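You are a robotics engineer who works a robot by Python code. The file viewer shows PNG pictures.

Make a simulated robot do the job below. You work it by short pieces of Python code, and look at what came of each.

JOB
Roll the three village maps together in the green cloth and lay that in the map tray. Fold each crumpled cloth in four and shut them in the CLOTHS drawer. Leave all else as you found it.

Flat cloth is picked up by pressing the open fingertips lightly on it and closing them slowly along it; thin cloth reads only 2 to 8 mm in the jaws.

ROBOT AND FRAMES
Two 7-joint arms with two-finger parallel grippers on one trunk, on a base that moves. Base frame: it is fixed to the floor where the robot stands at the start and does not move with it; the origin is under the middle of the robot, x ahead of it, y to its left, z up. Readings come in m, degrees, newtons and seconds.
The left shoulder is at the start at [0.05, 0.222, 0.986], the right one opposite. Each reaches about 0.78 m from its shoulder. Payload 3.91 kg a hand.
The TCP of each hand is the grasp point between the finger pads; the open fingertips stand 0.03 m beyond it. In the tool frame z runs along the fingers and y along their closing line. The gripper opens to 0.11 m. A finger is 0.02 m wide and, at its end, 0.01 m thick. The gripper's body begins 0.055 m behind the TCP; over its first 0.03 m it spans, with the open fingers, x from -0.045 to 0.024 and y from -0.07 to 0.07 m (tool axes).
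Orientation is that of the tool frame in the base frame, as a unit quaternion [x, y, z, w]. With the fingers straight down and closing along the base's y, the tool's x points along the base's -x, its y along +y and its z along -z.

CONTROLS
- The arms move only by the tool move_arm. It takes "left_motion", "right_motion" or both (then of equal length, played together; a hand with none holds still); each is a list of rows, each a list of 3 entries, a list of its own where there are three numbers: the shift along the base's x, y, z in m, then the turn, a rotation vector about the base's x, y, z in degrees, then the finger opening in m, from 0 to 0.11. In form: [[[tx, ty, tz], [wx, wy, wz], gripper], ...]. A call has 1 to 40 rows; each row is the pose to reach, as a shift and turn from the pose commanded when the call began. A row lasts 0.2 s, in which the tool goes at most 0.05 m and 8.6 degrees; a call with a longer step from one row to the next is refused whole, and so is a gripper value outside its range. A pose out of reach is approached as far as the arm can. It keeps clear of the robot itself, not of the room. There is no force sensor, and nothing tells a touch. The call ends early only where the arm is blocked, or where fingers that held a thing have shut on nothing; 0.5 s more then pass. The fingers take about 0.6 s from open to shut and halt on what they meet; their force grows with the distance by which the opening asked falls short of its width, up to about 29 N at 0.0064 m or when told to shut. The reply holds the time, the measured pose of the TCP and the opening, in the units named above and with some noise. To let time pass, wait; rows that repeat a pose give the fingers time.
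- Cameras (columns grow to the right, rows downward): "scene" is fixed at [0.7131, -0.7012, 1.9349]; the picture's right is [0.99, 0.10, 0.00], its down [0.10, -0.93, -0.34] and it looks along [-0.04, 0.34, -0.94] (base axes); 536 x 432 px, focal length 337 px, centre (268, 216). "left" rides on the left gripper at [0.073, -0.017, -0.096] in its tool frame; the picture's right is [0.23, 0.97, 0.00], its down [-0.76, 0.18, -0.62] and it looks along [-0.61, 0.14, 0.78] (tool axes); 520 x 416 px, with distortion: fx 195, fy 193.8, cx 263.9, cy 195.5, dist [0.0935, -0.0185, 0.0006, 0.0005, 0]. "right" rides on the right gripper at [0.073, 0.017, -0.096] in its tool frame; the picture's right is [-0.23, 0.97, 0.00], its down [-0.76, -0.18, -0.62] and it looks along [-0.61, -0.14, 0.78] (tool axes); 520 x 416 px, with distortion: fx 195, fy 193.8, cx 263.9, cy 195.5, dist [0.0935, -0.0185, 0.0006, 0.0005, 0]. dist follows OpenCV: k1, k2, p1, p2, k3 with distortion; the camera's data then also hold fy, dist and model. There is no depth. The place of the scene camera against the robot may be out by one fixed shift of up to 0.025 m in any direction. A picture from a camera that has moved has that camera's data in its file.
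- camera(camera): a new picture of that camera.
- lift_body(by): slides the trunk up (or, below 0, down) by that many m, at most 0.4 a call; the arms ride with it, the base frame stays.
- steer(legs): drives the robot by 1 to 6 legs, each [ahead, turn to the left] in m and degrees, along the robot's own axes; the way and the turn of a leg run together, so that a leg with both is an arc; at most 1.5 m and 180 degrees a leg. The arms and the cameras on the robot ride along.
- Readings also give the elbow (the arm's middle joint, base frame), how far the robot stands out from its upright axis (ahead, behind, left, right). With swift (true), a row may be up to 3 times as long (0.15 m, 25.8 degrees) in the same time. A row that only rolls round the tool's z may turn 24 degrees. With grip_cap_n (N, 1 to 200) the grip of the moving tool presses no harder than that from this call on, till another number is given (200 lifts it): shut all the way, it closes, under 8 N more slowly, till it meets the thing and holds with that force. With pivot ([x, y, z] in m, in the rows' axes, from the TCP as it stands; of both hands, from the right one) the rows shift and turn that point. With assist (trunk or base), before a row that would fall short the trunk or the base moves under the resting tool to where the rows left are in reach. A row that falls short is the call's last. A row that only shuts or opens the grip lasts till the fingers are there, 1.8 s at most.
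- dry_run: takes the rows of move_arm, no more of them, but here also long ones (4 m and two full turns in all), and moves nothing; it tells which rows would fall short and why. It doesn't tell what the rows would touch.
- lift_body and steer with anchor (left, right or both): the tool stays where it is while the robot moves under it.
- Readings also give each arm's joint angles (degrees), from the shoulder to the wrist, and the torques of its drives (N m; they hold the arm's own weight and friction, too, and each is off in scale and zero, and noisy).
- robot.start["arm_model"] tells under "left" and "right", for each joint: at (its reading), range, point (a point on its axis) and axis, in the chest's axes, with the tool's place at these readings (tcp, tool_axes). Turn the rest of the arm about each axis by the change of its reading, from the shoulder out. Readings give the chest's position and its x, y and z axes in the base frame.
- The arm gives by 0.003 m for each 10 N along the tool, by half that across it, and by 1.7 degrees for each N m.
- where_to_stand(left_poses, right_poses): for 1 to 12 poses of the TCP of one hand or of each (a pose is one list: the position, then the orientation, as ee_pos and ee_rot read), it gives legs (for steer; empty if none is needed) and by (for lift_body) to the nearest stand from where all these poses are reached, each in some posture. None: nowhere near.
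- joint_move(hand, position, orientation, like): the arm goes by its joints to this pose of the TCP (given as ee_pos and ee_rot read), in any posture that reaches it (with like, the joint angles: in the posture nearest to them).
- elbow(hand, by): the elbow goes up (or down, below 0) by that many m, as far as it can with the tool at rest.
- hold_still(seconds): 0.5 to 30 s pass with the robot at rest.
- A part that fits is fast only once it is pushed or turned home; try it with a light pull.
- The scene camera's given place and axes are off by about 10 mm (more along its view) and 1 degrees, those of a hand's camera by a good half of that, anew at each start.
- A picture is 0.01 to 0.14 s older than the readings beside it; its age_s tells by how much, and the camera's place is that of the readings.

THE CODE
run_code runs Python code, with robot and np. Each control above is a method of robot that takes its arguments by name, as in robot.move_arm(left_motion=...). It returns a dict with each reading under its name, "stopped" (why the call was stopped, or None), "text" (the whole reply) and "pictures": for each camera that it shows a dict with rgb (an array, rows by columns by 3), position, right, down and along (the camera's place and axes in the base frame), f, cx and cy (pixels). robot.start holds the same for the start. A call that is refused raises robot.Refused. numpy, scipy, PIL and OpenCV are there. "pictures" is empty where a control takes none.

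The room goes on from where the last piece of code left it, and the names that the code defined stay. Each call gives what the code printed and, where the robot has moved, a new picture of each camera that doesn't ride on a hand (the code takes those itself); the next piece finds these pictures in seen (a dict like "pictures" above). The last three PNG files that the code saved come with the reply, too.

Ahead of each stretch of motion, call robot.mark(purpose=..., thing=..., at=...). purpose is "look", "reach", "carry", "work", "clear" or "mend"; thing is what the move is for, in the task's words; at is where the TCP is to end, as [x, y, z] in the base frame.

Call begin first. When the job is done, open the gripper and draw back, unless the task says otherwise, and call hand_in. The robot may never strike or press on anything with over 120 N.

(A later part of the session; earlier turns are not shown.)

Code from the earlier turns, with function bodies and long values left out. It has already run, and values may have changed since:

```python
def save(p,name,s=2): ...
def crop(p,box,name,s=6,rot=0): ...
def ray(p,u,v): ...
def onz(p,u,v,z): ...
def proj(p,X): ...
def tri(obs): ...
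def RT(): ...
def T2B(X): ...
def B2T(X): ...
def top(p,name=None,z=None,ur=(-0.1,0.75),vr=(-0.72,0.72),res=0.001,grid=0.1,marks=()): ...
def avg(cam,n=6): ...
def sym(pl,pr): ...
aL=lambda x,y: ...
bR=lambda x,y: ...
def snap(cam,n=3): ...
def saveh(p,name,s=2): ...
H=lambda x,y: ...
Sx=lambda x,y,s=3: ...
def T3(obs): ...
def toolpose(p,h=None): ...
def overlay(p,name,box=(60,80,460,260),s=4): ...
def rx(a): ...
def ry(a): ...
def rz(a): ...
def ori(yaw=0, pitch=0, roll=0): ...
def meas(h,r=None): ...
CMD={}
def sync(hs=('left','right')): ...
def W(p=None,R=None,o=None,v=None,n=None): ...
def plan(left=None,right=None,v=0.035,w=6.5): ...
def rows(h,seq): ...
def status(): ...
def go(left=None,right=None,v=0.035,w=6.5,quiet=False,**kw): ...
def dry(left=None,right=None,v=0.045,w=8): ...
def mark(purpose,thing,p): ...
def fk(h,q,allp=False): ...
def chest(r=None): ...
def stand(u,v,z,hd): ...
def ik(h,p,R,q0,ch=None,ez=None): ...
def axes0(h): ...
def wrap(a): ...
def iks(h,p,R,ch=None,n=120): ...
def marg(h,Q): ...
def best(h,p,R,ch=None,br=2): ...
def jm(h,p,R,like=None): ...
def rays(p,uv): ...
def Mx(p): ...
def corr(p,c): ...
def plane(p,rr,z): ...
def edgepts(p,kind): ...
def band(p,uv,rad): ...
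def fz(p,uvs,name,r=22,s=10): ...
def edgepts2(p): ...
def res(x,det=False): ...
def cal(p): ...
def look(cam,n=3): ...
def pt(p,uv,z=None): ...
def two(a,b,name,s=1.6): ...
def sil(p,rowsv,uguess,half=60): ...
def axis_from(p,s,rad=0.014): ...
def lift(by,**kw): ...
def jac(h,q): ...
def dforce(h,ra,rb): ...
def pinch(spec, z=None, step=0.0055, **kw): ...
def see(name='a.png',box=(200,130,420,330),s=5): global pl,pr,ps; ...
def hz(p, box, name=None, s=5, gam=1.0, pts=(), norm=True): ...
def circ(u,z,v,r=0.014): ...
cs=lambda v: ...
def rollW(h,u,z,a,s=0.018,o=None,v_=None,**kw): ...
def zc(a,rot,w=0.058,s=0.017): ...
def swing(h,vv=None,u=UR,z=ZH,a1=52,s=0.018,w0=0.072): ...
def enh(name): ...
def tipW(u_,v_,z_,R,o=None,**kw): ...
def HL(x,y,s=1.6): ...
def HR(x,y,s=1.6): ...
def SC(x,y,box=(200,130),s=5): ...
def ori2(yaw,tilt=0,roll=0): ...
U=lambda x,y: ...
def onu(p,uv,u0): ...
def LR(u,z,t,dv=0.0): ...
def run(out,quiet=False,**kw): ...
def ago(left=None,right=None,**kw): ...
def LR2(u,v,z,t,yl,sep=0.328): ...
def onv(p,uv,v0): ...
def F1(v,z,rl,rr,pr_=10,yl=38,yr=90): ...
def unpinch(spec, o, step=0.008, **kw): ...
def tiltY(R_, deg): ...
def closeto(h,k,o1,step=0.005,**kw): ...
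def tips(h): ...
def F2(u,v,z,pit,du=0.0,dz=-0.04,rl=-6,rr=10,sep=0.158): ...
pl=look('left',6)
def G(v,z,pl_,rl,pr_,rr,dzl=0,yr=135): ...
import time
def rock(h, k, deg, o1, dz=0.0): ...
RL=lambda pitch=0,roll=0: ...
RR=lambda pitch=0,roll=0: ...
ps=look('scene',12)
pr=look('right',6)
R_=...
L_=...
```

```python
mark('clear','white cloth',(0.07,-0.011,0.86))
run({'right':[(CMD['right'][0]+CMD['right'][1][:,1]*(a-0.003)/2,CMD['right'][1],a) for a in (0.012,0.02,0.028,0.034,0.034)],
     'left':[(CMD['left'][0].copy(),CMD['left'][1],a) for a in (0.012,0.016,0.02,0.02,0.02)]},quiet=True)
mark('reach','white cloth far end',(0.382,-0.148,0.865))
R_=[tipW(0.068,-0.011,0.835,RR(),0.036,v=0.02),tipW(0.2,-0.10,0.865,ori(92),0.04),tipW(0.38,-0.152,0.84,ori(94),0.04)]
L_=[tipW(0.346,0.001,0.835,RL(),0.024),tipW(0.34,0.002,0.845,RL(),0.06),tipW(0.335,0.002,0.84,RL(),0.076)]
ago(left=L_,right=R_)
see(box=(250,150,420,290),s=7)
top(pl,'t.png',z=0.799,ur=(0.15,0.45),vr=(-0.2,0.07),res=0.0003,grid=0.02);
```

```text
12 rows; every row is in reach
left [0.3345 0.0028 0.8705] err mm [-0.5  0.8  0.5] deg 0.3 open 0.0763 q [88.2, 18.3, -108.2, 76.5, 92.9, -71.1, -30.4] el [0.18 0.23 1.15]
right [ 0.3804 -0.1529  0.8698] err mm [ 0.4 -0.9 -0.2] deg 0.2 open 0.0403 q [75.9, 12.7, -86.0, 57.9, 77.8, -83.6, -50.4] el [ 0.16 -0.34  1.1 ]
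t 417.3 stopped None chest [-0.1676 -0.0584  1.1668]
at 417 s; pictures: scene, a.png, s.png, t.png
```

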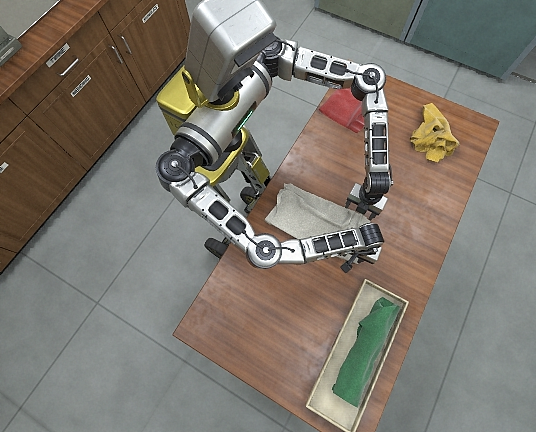

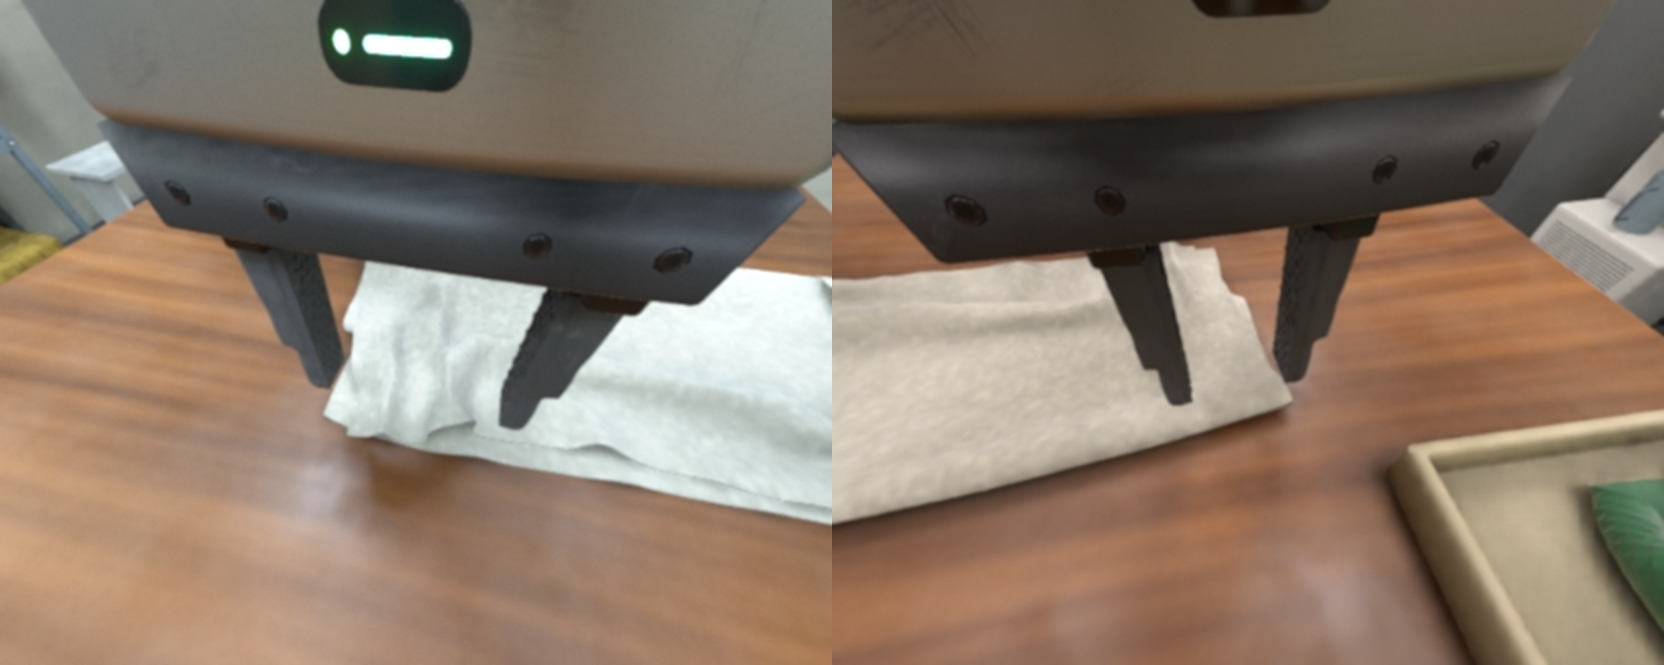

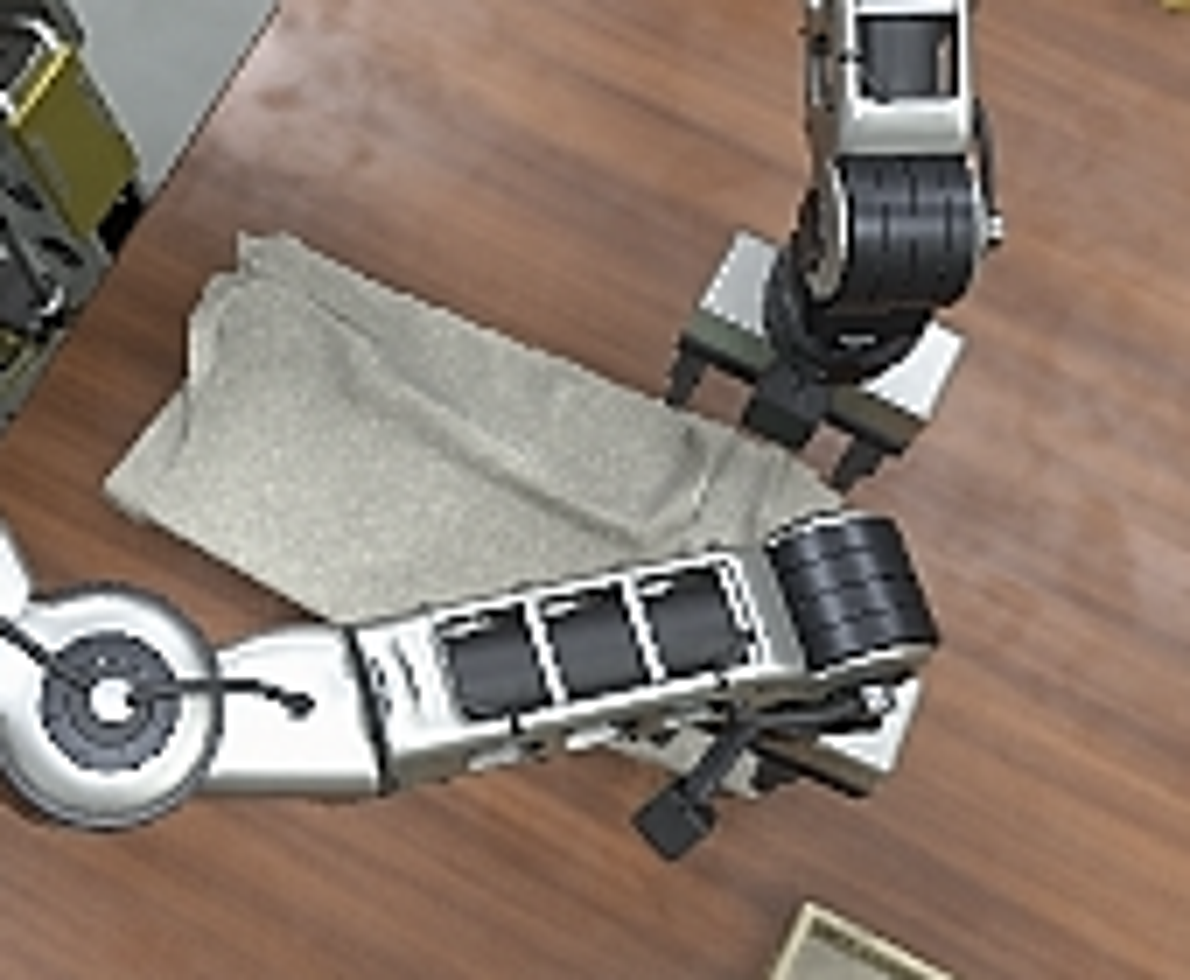

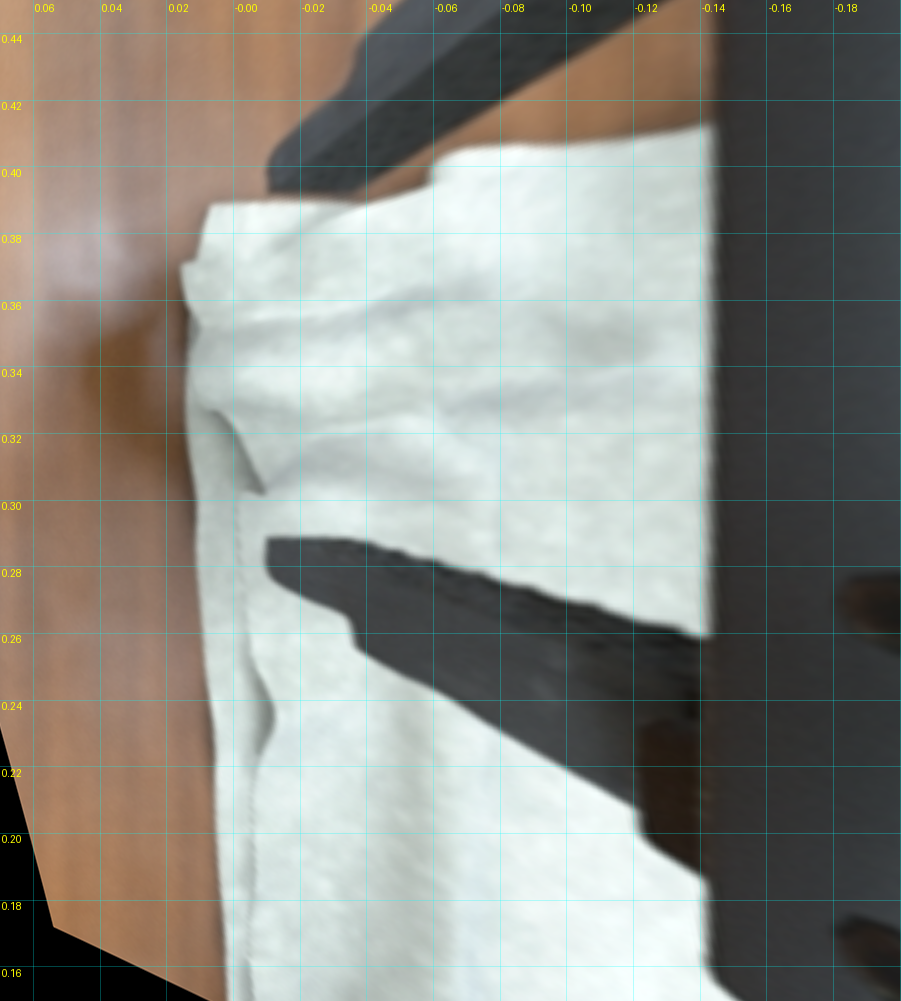

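```python
top(pr,'t.png',z=0.80,ur=(0.25,0.46),vr=(-0.22,0.04),res=0.00025,grid=0.02);
hz(pl,(180,170,340,300),'z.png',s=6,gam=2.5);
top(ps,'t3.png',z=0.799,ur=(0.0,0.5),vr=(-0.25,0.15),res=0.0005,grid=0.05);
```

```text
at 417 s; pictures: t.png, z.png, t3.png
```

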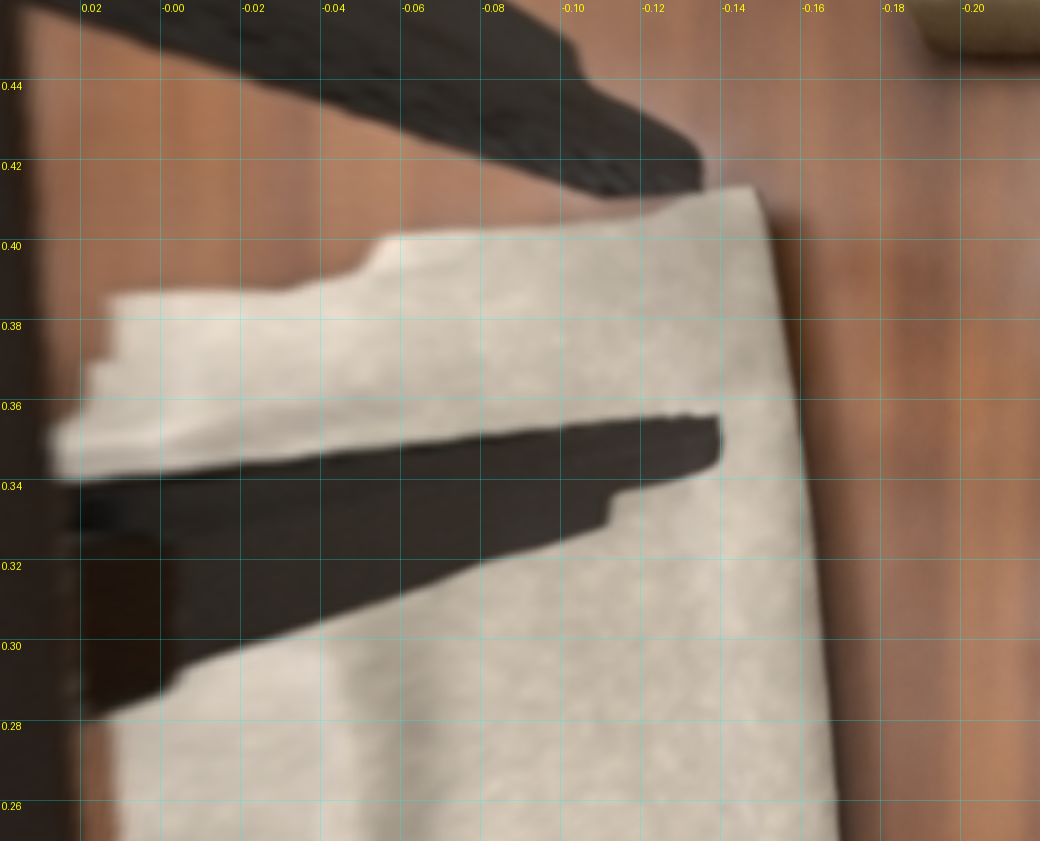

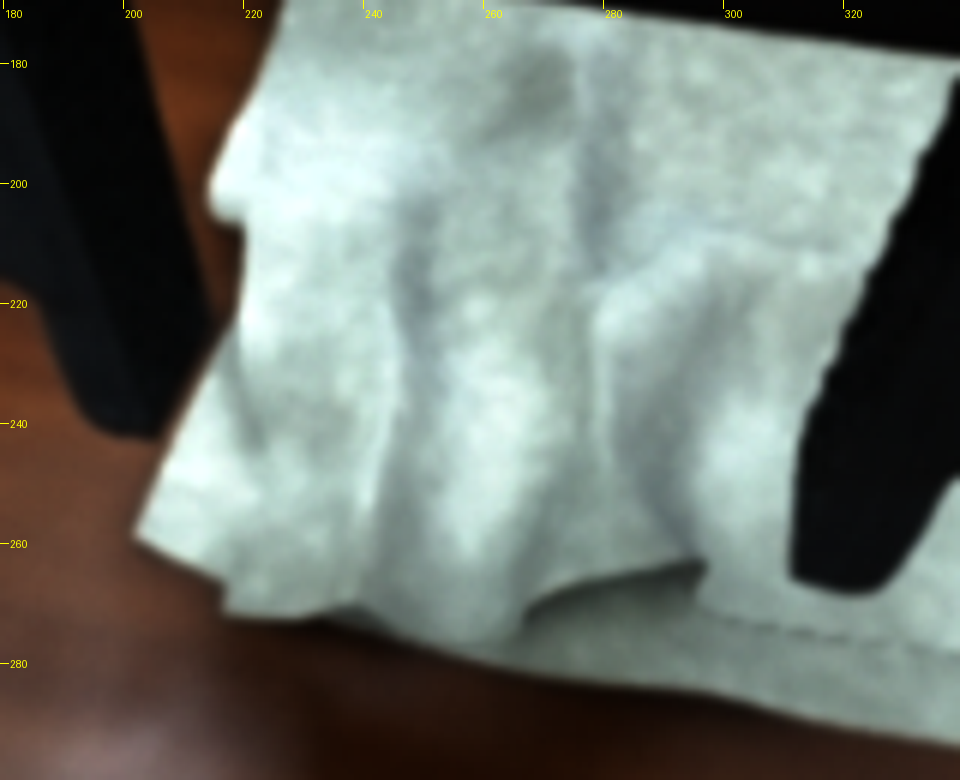

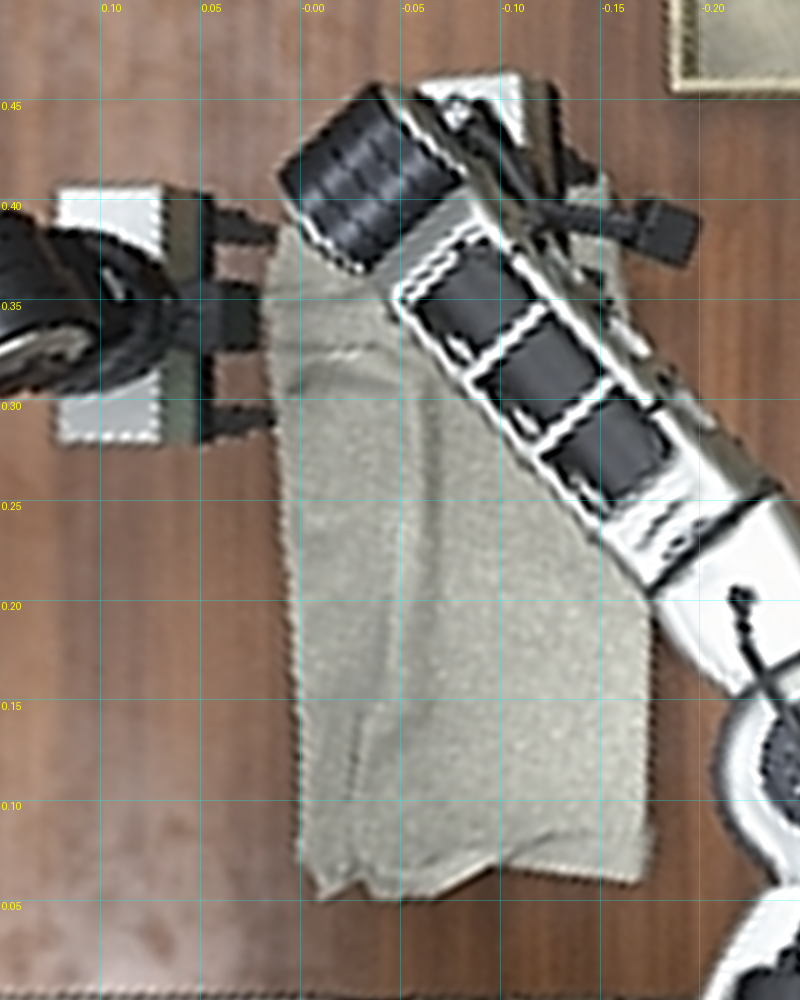

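```python
sv={h:[np.array(CMD[h][0]),CMD[h][1],CMD[h][2]] for h in CMD}
for u1,pp in ((0.07,0),(0.07,-12),(0.11,0)):
    P=[(0.26,0.13,0.93,10),(0.25,0.20,0.965,8),(u1+0.15,0.20,0.945,4),(u1+0.07,0.20,0.87,pp/2),(u1+0.02,0.20,0.82,pp),(u1,0.20,0.806,pp)]
    R_=[tipW(0.236,-0.163,0.805,ori(95),0.05),tipW(0.236,-0.12,0.90,RR(0,6),0.0)]+[tipW(u_,v_-0.08,z_,RR(p_,20),0.0) for u_,v_,z_,p_ in P]
    L_=[tipW(0.221,-0.004,0.805,ori(-85,0,-3),0.05),tipW(0.225,0.04,0.90,RL(0,0),0.0)]+[tipW(u_,v_+0.08,z_,RL(p_,0),0.0) for u_,v_,z_,p_ in P]
    dry(left=L_,right=R_)
```

```text
21 rows; every row is in reach
21 rows; every row is in reach
21 rows; every row is in reach
at 417 s; pictures: scene
```

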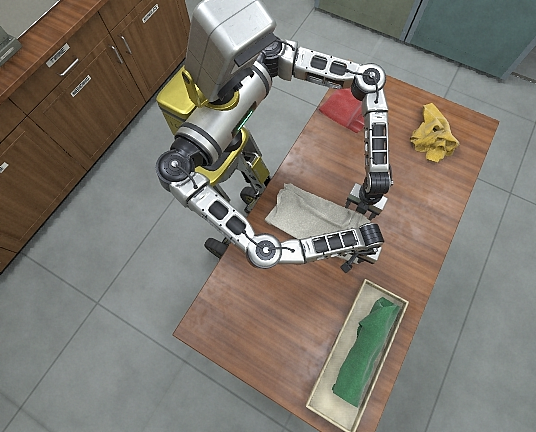

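```python
mark('reach','white cloth middle',(0.221,-0.004,0.83))
Rl=ori(-86,0,-3); Rr=ori(94)
ago(left=[tipW(0.24,-0.002,0.842,Rl,0.056),tipW(0.221,-0.004,0.824,Rl,0.056)],right=[tipW(0.255,-0.161,0.842,Rr,0.056),tipW(0.236,-0.162,0.824,Rr,0.056)])
see(box=None)
top(pl,'t.png',z=0.799,ur=(0.12,0.32),vr=(-0.12,0.05),res=0.0002,grid=0.01);
top(pr,'t2.png',z=0.80,ur=(0.12,0.32),vr=(-0.22,-0.05),res=0.0002,grid=0.01);
```

```text
4 rows; every row is in reach
left [ 0.2195 -0.0021  0.8542] err mm [-1.5  0.3  0.2] deg 0.5 open 0.0564 q [89.2, 26.2, -113.0, 106.1, 82.5, -64.7, -3.2] el [0.17 0.27 1.16]
right [ 0.2366 -0.162   0.8537] err mm [ 0.6 -0.  -0.3] deg 0.2 open 0.0564 q [72.0, 30.9, -91.3, 102.1, 72.6, -83.0, -23.4] el [ 0.12 -0.43  1.08]
t 418.7 stopped None chest [-0.1675 -0.0583  1.1668]
at 419 s; pictures: scene, a.png, t.png, t2.png
```

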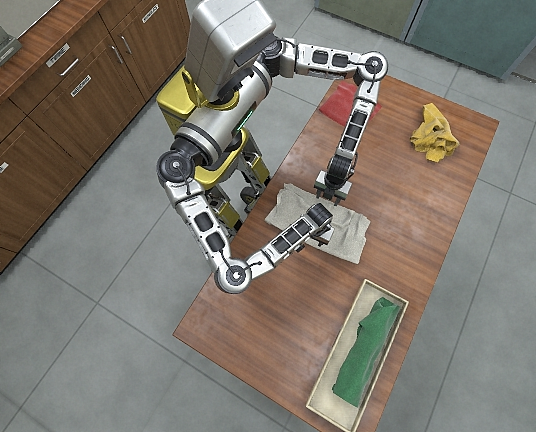

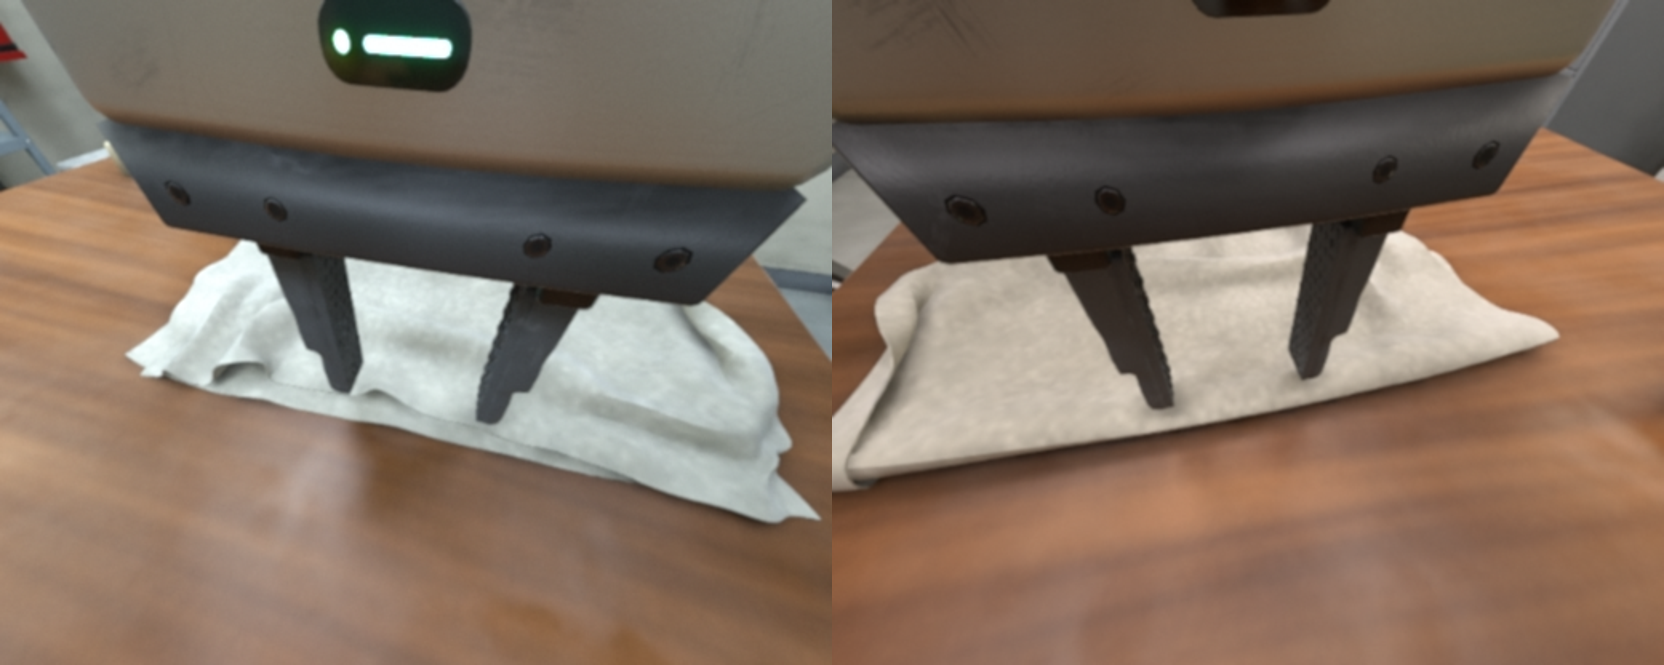

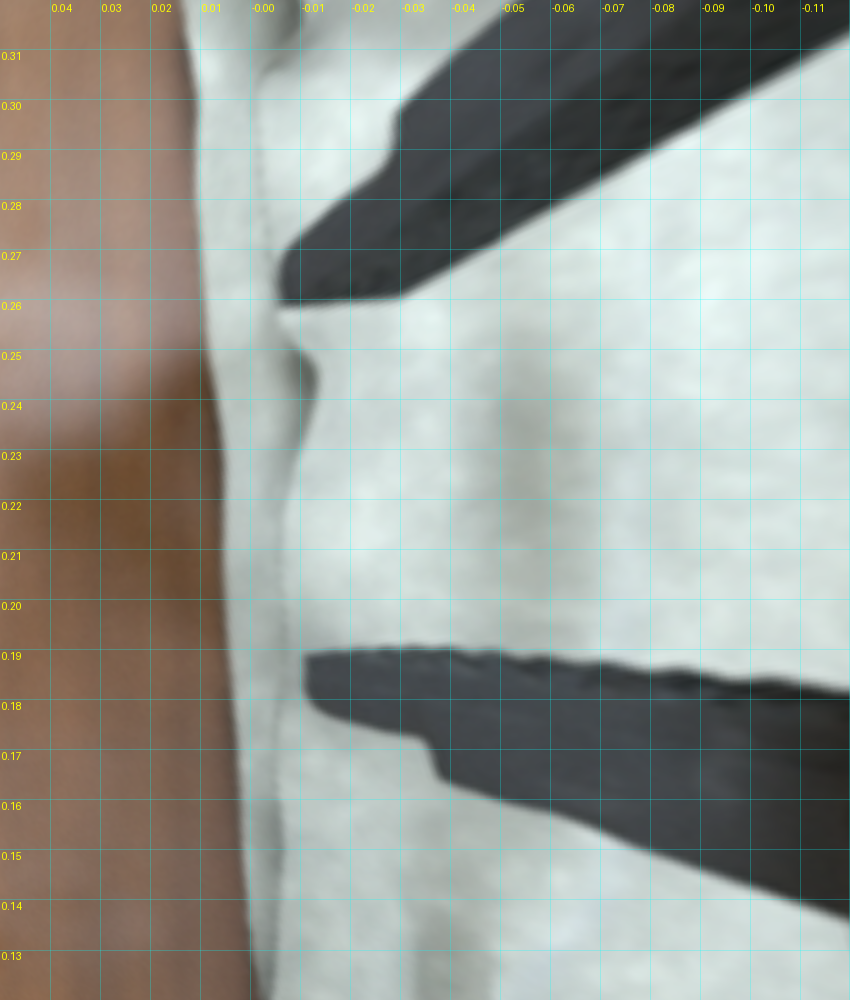

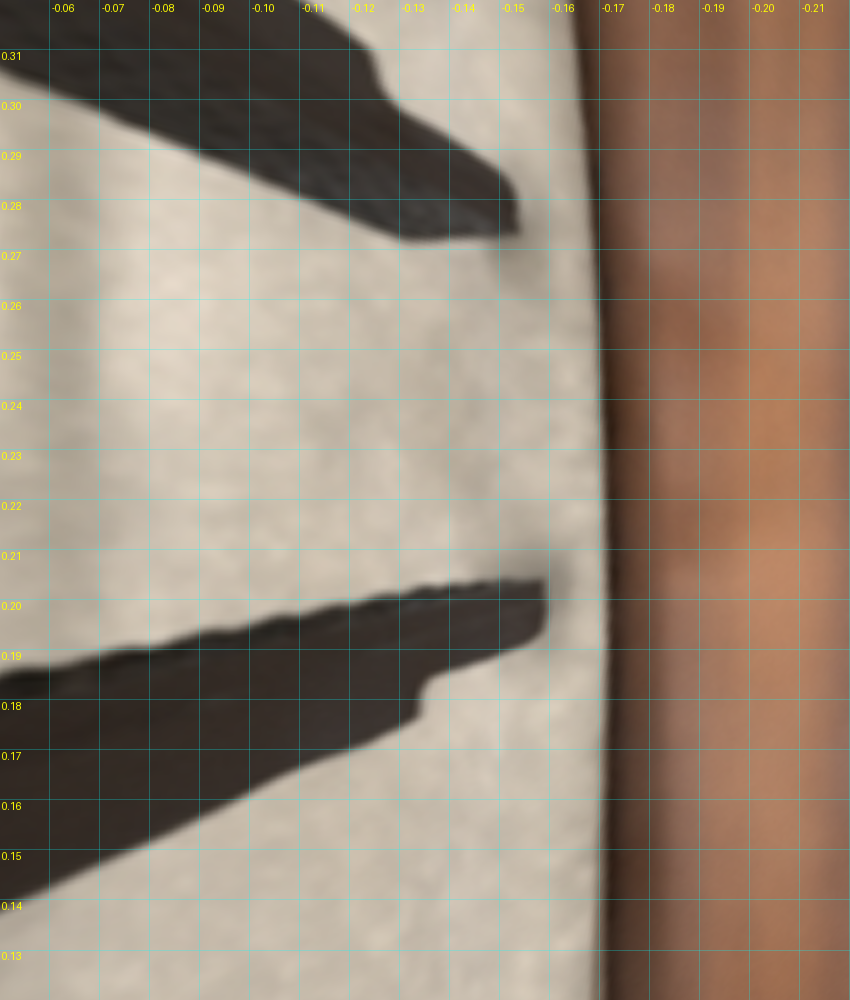

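```python
go(left=[tipW(0.2225,-0.004,0.8,Rl,0.056,v=0.01)],right=[tipW(0.2355,-0.163,0.8003,Rr,0.056,v=0.01)],quiet=True)
tips('left');tips('right')
pl0=look('left'); 
pinch({'left':0,'right':0},step=0.005)
see(box=None)
hz(pl0,(170,190,350,310),'z0.png',s=6,gam=1.5);hz(pl,(170,190,350,310),'z.png',s=6,gam=1.5);
```

```text
left tilt deg (+y finger lower) 0.00 tilt x 2.96 +y tip [ 0.2541 -0.0014  0.8019] -y tip [ 0.1899 -0.0056  0.8019]
right tilt deg (+y finger lower) -0.16 tilt x -0.03 +y tip [ 0.2035 -0.1654  0.8015] -y tip [ 0.2677 -0.1605  0.8013]
left [ 0.2216 -0.0024  0.8319] err mm [-0.9  0.   1.9] deg 0.4 open 0.0034 q [86.3, 25.5, -113.8, 103.5, 80.4, -62.9, -3.5] el [0.17 0.27 1.14]
right [ 0.2356 -0.1623  0.8313] err mm [0.1 0.7 1. ] deg 0.4 open 0.0034 q [69.6, 30.5, -92.3, 100.4, 70.2, -80.7, -24.1] el [ 0.12 -0.42  1.07]
t 428.6 stopped None chest [-0.168  -0.0584  1.1668]
at 429 s; pictures: scene, a.png, z0.png, z.png
```

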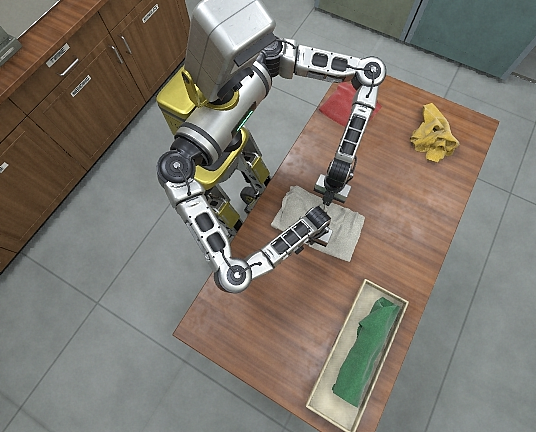

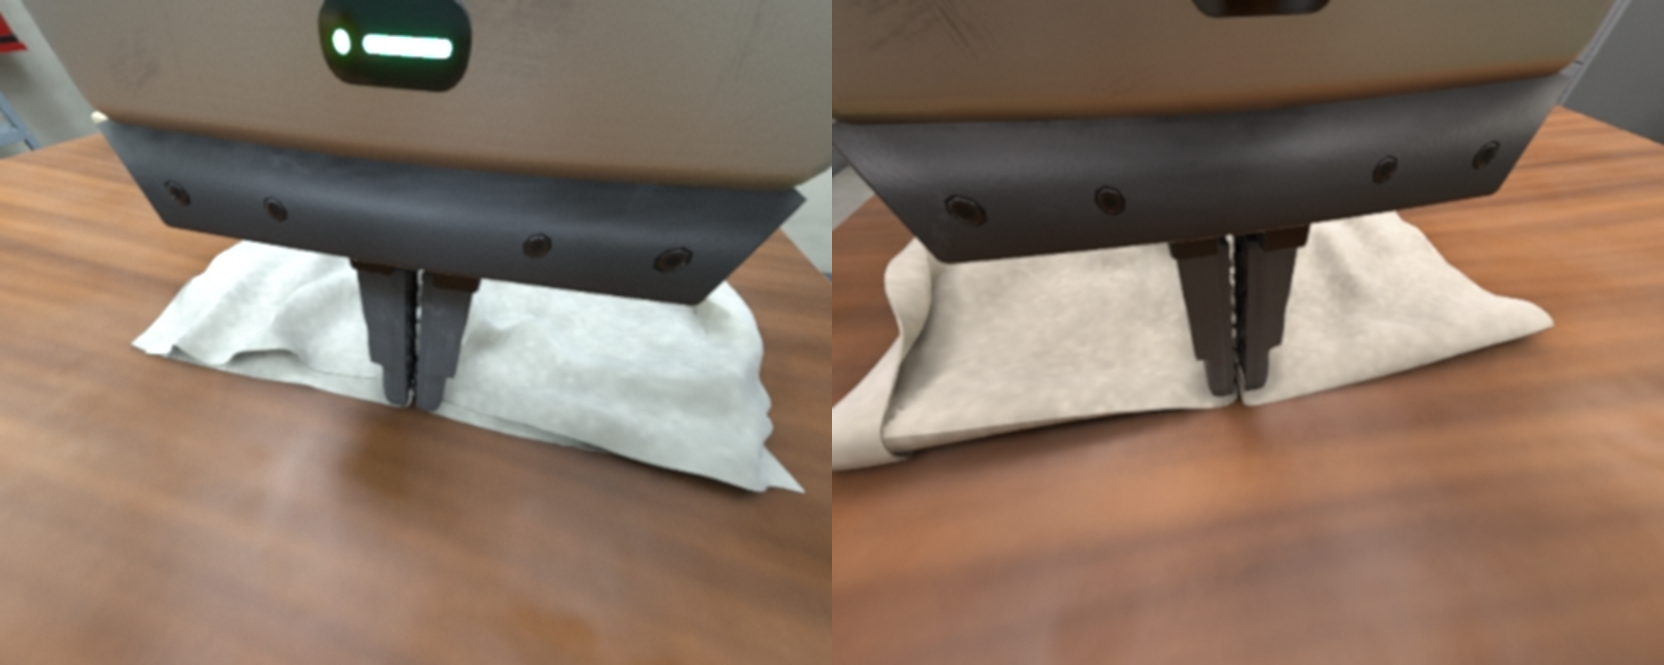

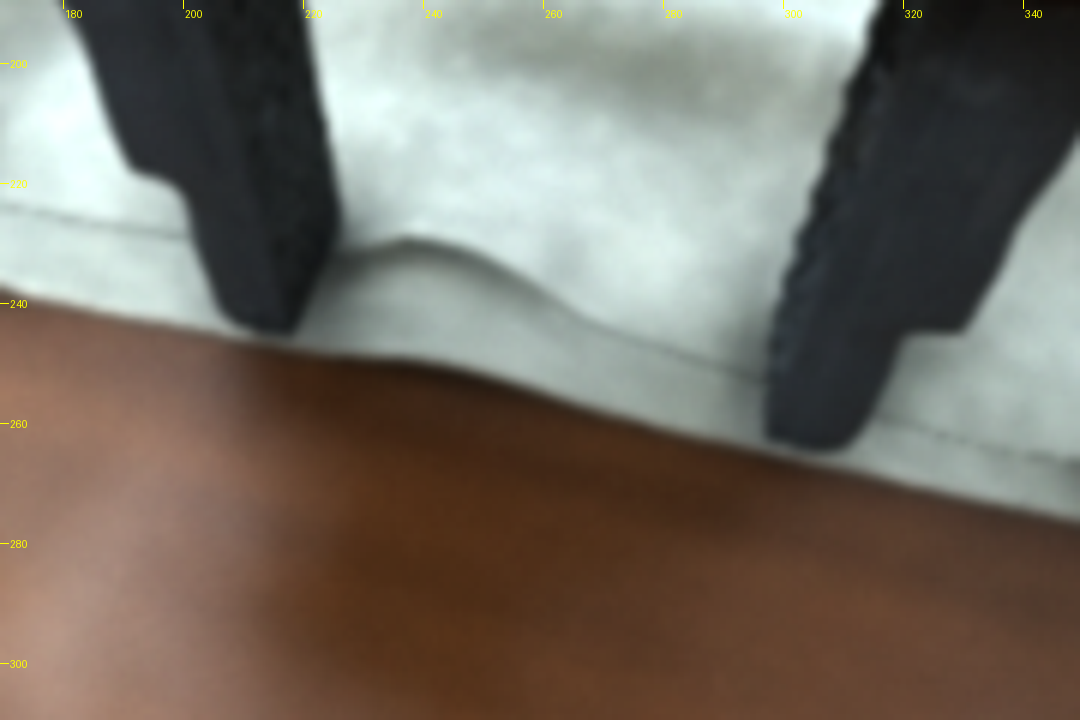

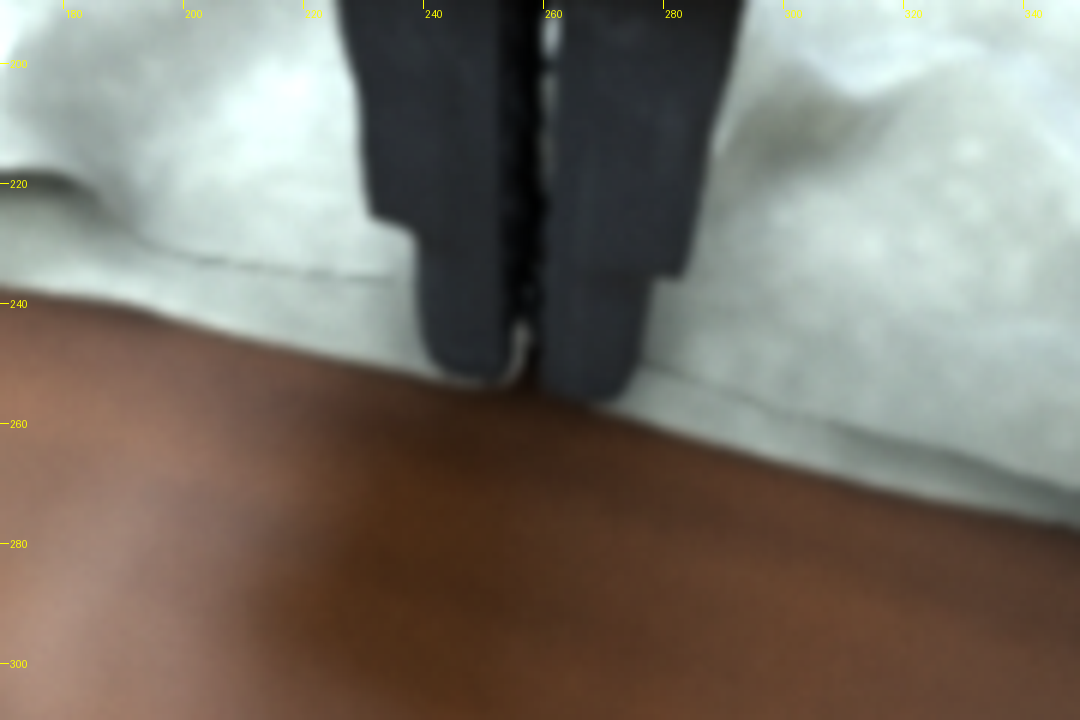

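```python
mark('work','white cloth',(0.26,0.27,1.0))
R_=[tipW(0.2355,-0.163,0.83,ori(94),0.0,v=0.02),tipW(0.24,-0.158,0.93,ori(92,2,4),0.0),tipW(0.255,-0.04,0.985,RR(7,14),0.0),tipW(0.265,0.112,0.985,RR(8,20),0.0,v=0.026)]
L_=[tipW(0.2225,-0.003,0.83,Rl,0.0,v=0.02),tipW(0.233,0.004,0.93,ori(-88,2,-2),0.0),tipW(0.255,0.123,0.985,RL(6,0),0.0),tipW(0.265,0.275,0.985,RL(8,0),0.0,v=0.026)]
ago(left=L_,right=R_,v=0.03)
time.sleep(1.0)
see(box=(270,70,440,230),s=6)
```

```text
14 rows; every row is in reach
left [0.2602 0.2755 1.015 ] err mm [-0.6  0.5  0.3] deg 0.3 open 0.0034 q [109.9, 73.4, -106.0, 111.0, 91.2, -84.8, -51.1] el [-0.    0.44  1.2 ]
right [0.2617 0.1023 1.0119] err mm [ 0.6  0.6 -1. ] deg 0.2 open 0.0034 q [84.5, -6.1, -79.1, 77.2, 77.8, -79.0, -11.0] el [ 0.17 -0.24  1.14]
t 432.3 stopped None chest [-0.1675 -0.0585  1.1663]
at 433 s; pictures: scene, a.png, s.png
```

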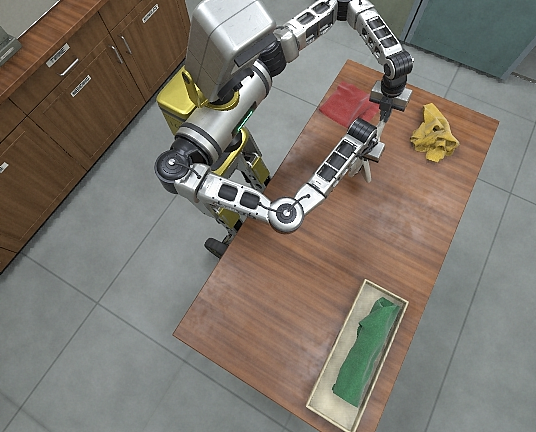

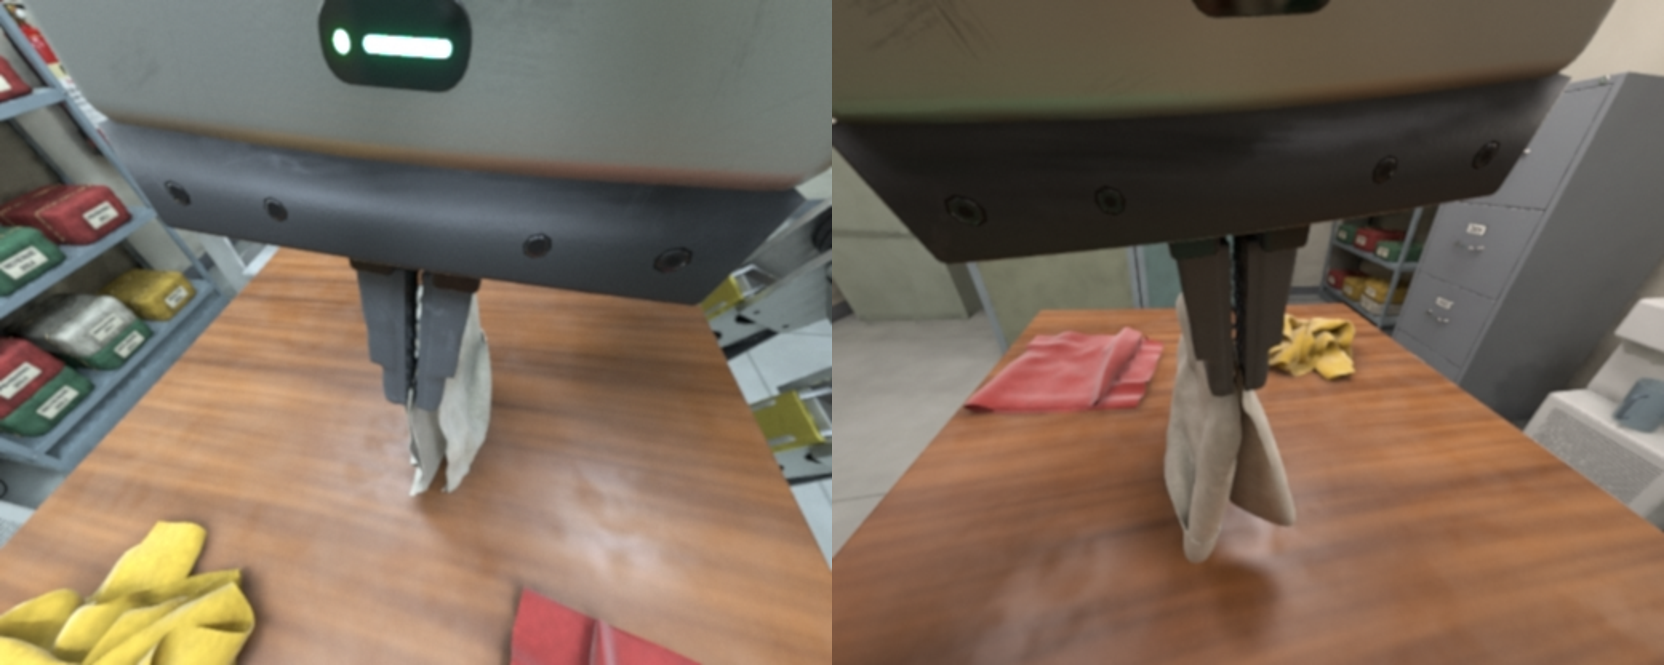

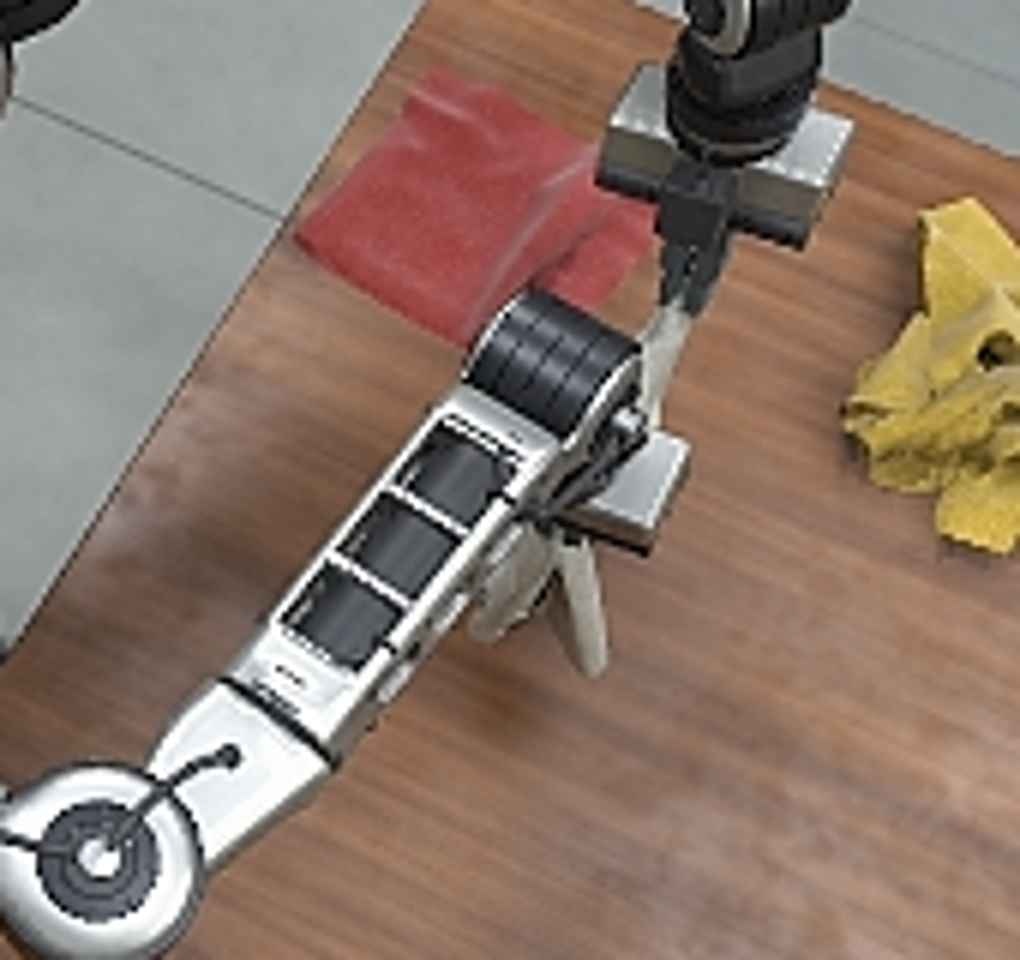

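```python
P=[(0.245,0.957,10,20),(0.19,0.943,12,19),(0.145,0.92,12,17),(0.094,0.867,8,14),(0.072,0.825,4,12),(0.062,0.809,2,10)]
R_=[tipW(u_,0.112,z_,RR(p_,r_),0.0) for u_,z_,p_,r_ in P]
L_=[tipW(u_,0.275,z_-0.001,RL(p_,0),0.0) for u_,z_,p_,r_ in P]
mark('work','white cloth',(0.062,0.275,0.838))
ago(left=L_,right=R_,v=0.026)
see(box=(270,70,440,230),s=6)
```

```text
7 rows; every row is in reach
left [0.0605 0.2751 0.8386] err mm [-0.5  0.1  0.6] deg 0.2 open 0.0034 q [85.4, 97.8, -123.8, 138.9, 57.8, -63.9, -39.9] el [-0.13  0.46  1.16]
right [0.0608 0.107  0.8383] err mm [-0.2  0.2 -0.2] deg 0.3 open 0.0036 q [67.6, -13.6, -102.5, 95.9, 61.9, -77.1, 21.6] el [ 0.14 -0.2   1.05]
t 435.7 stopped None chest [-0.1677 -0.0586  1.1665]
at 436 s; pictures: scene, a.png, s.png
```

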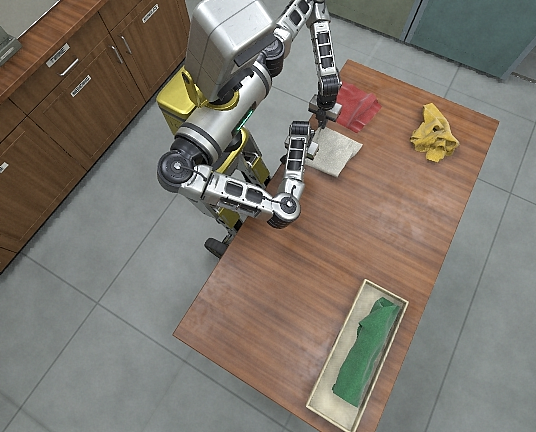

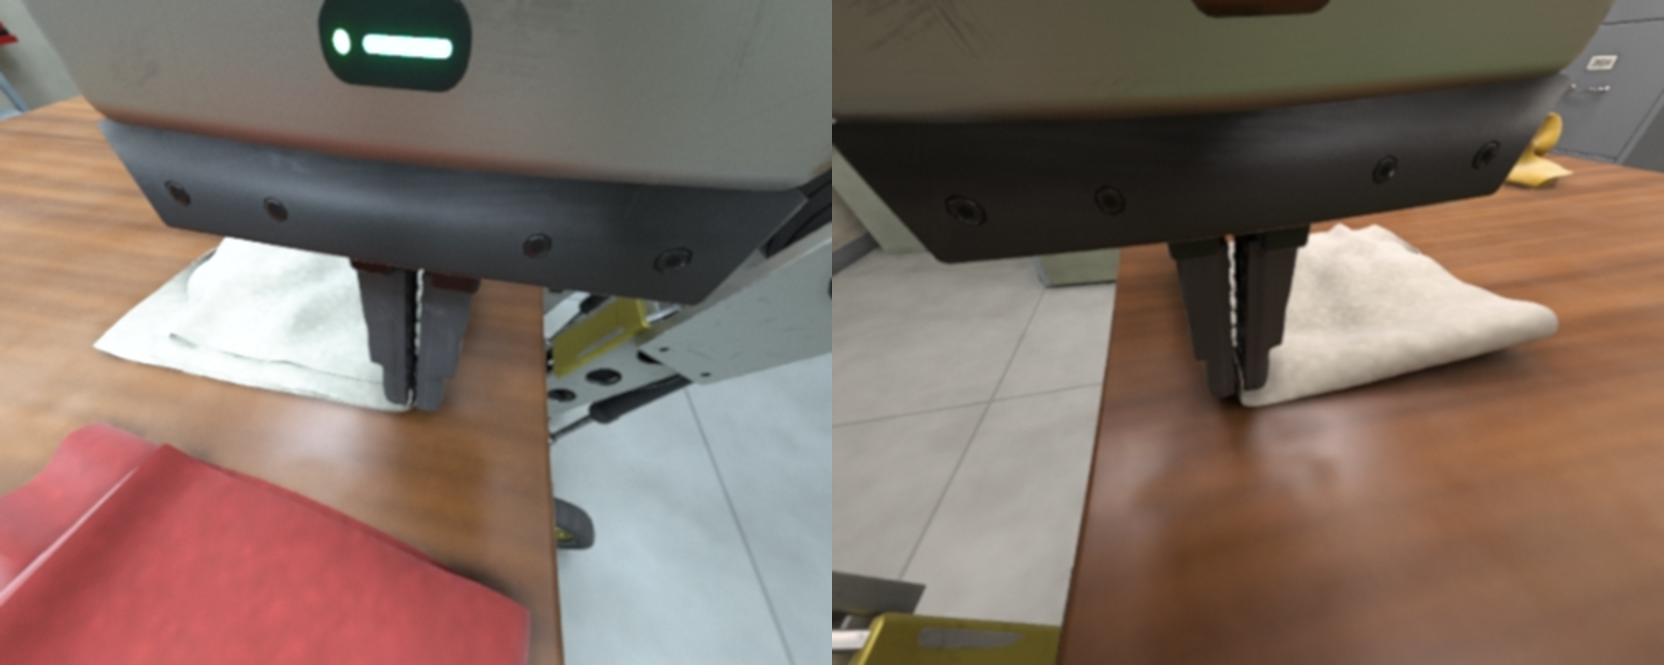

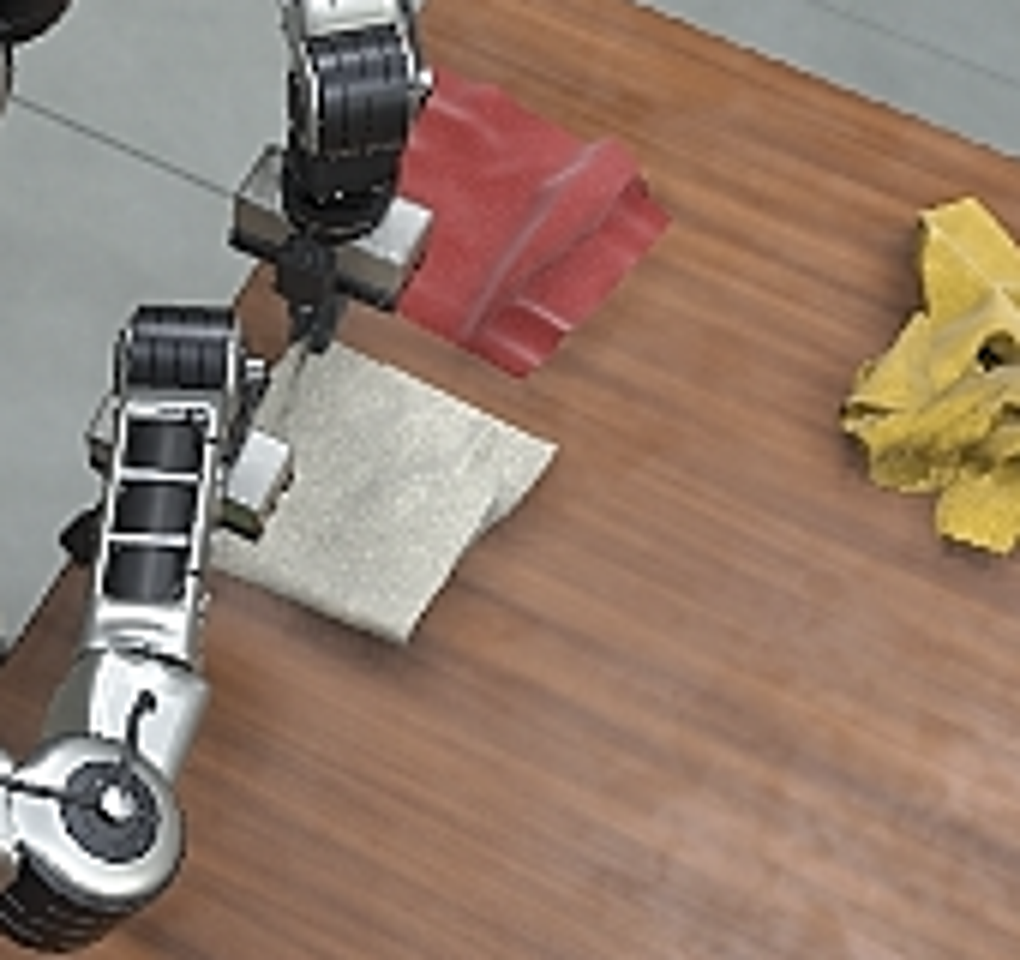

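```python
mark('clear','white cloth',(0.07,0.275,0.89))
R_=[tipW(0.058,0.112,0.807,RR(2,10),0.014,n=2),tipW(0.049,0.112,0.807,RR(2,10),0.034,n=2),W(n=1),tipW(0.047,0.108,0.85,RR(0,10),0.04,v=0.02)]
L_=[tipW(0.058,0.275,0.8055,RL(1,0),0.014,n=2),tipW(0.049,0.276,0.8055,RL(-1,0),0.034,n=2),W(n=1),tipW(0.048,0.28,0.85,RL(-5,0),0.04,v=0.02)]
ago(left=L_,right=R_)
see(box=(270,70,480,230),s=5)
```

```text
8 rows; every row is in reach
left [0.0497 0.2802 0.8801] err mm [-0.9  0.2  0.2] deg 0.3 open 0.0403 q [87.9, 101.2, -114.7, 140.8, 72.7, -76.5, -46.6] el [-0.14  0.46  1.16]
right [0.0475 0.1027 0.8791] err mm [ 0.5 -0.1 -0.4] deg 0.3 open 0.0403 q [70.0, -13.5, -97.3, 100.7, 66.5, -82.4, 23.7] el [ 0.14 -0.2   1.07]
t 437.8 stopped None chest [-0.1674 -0.0584  1.1665]
at 438 s; pictures: scene, a.png, s.png
```

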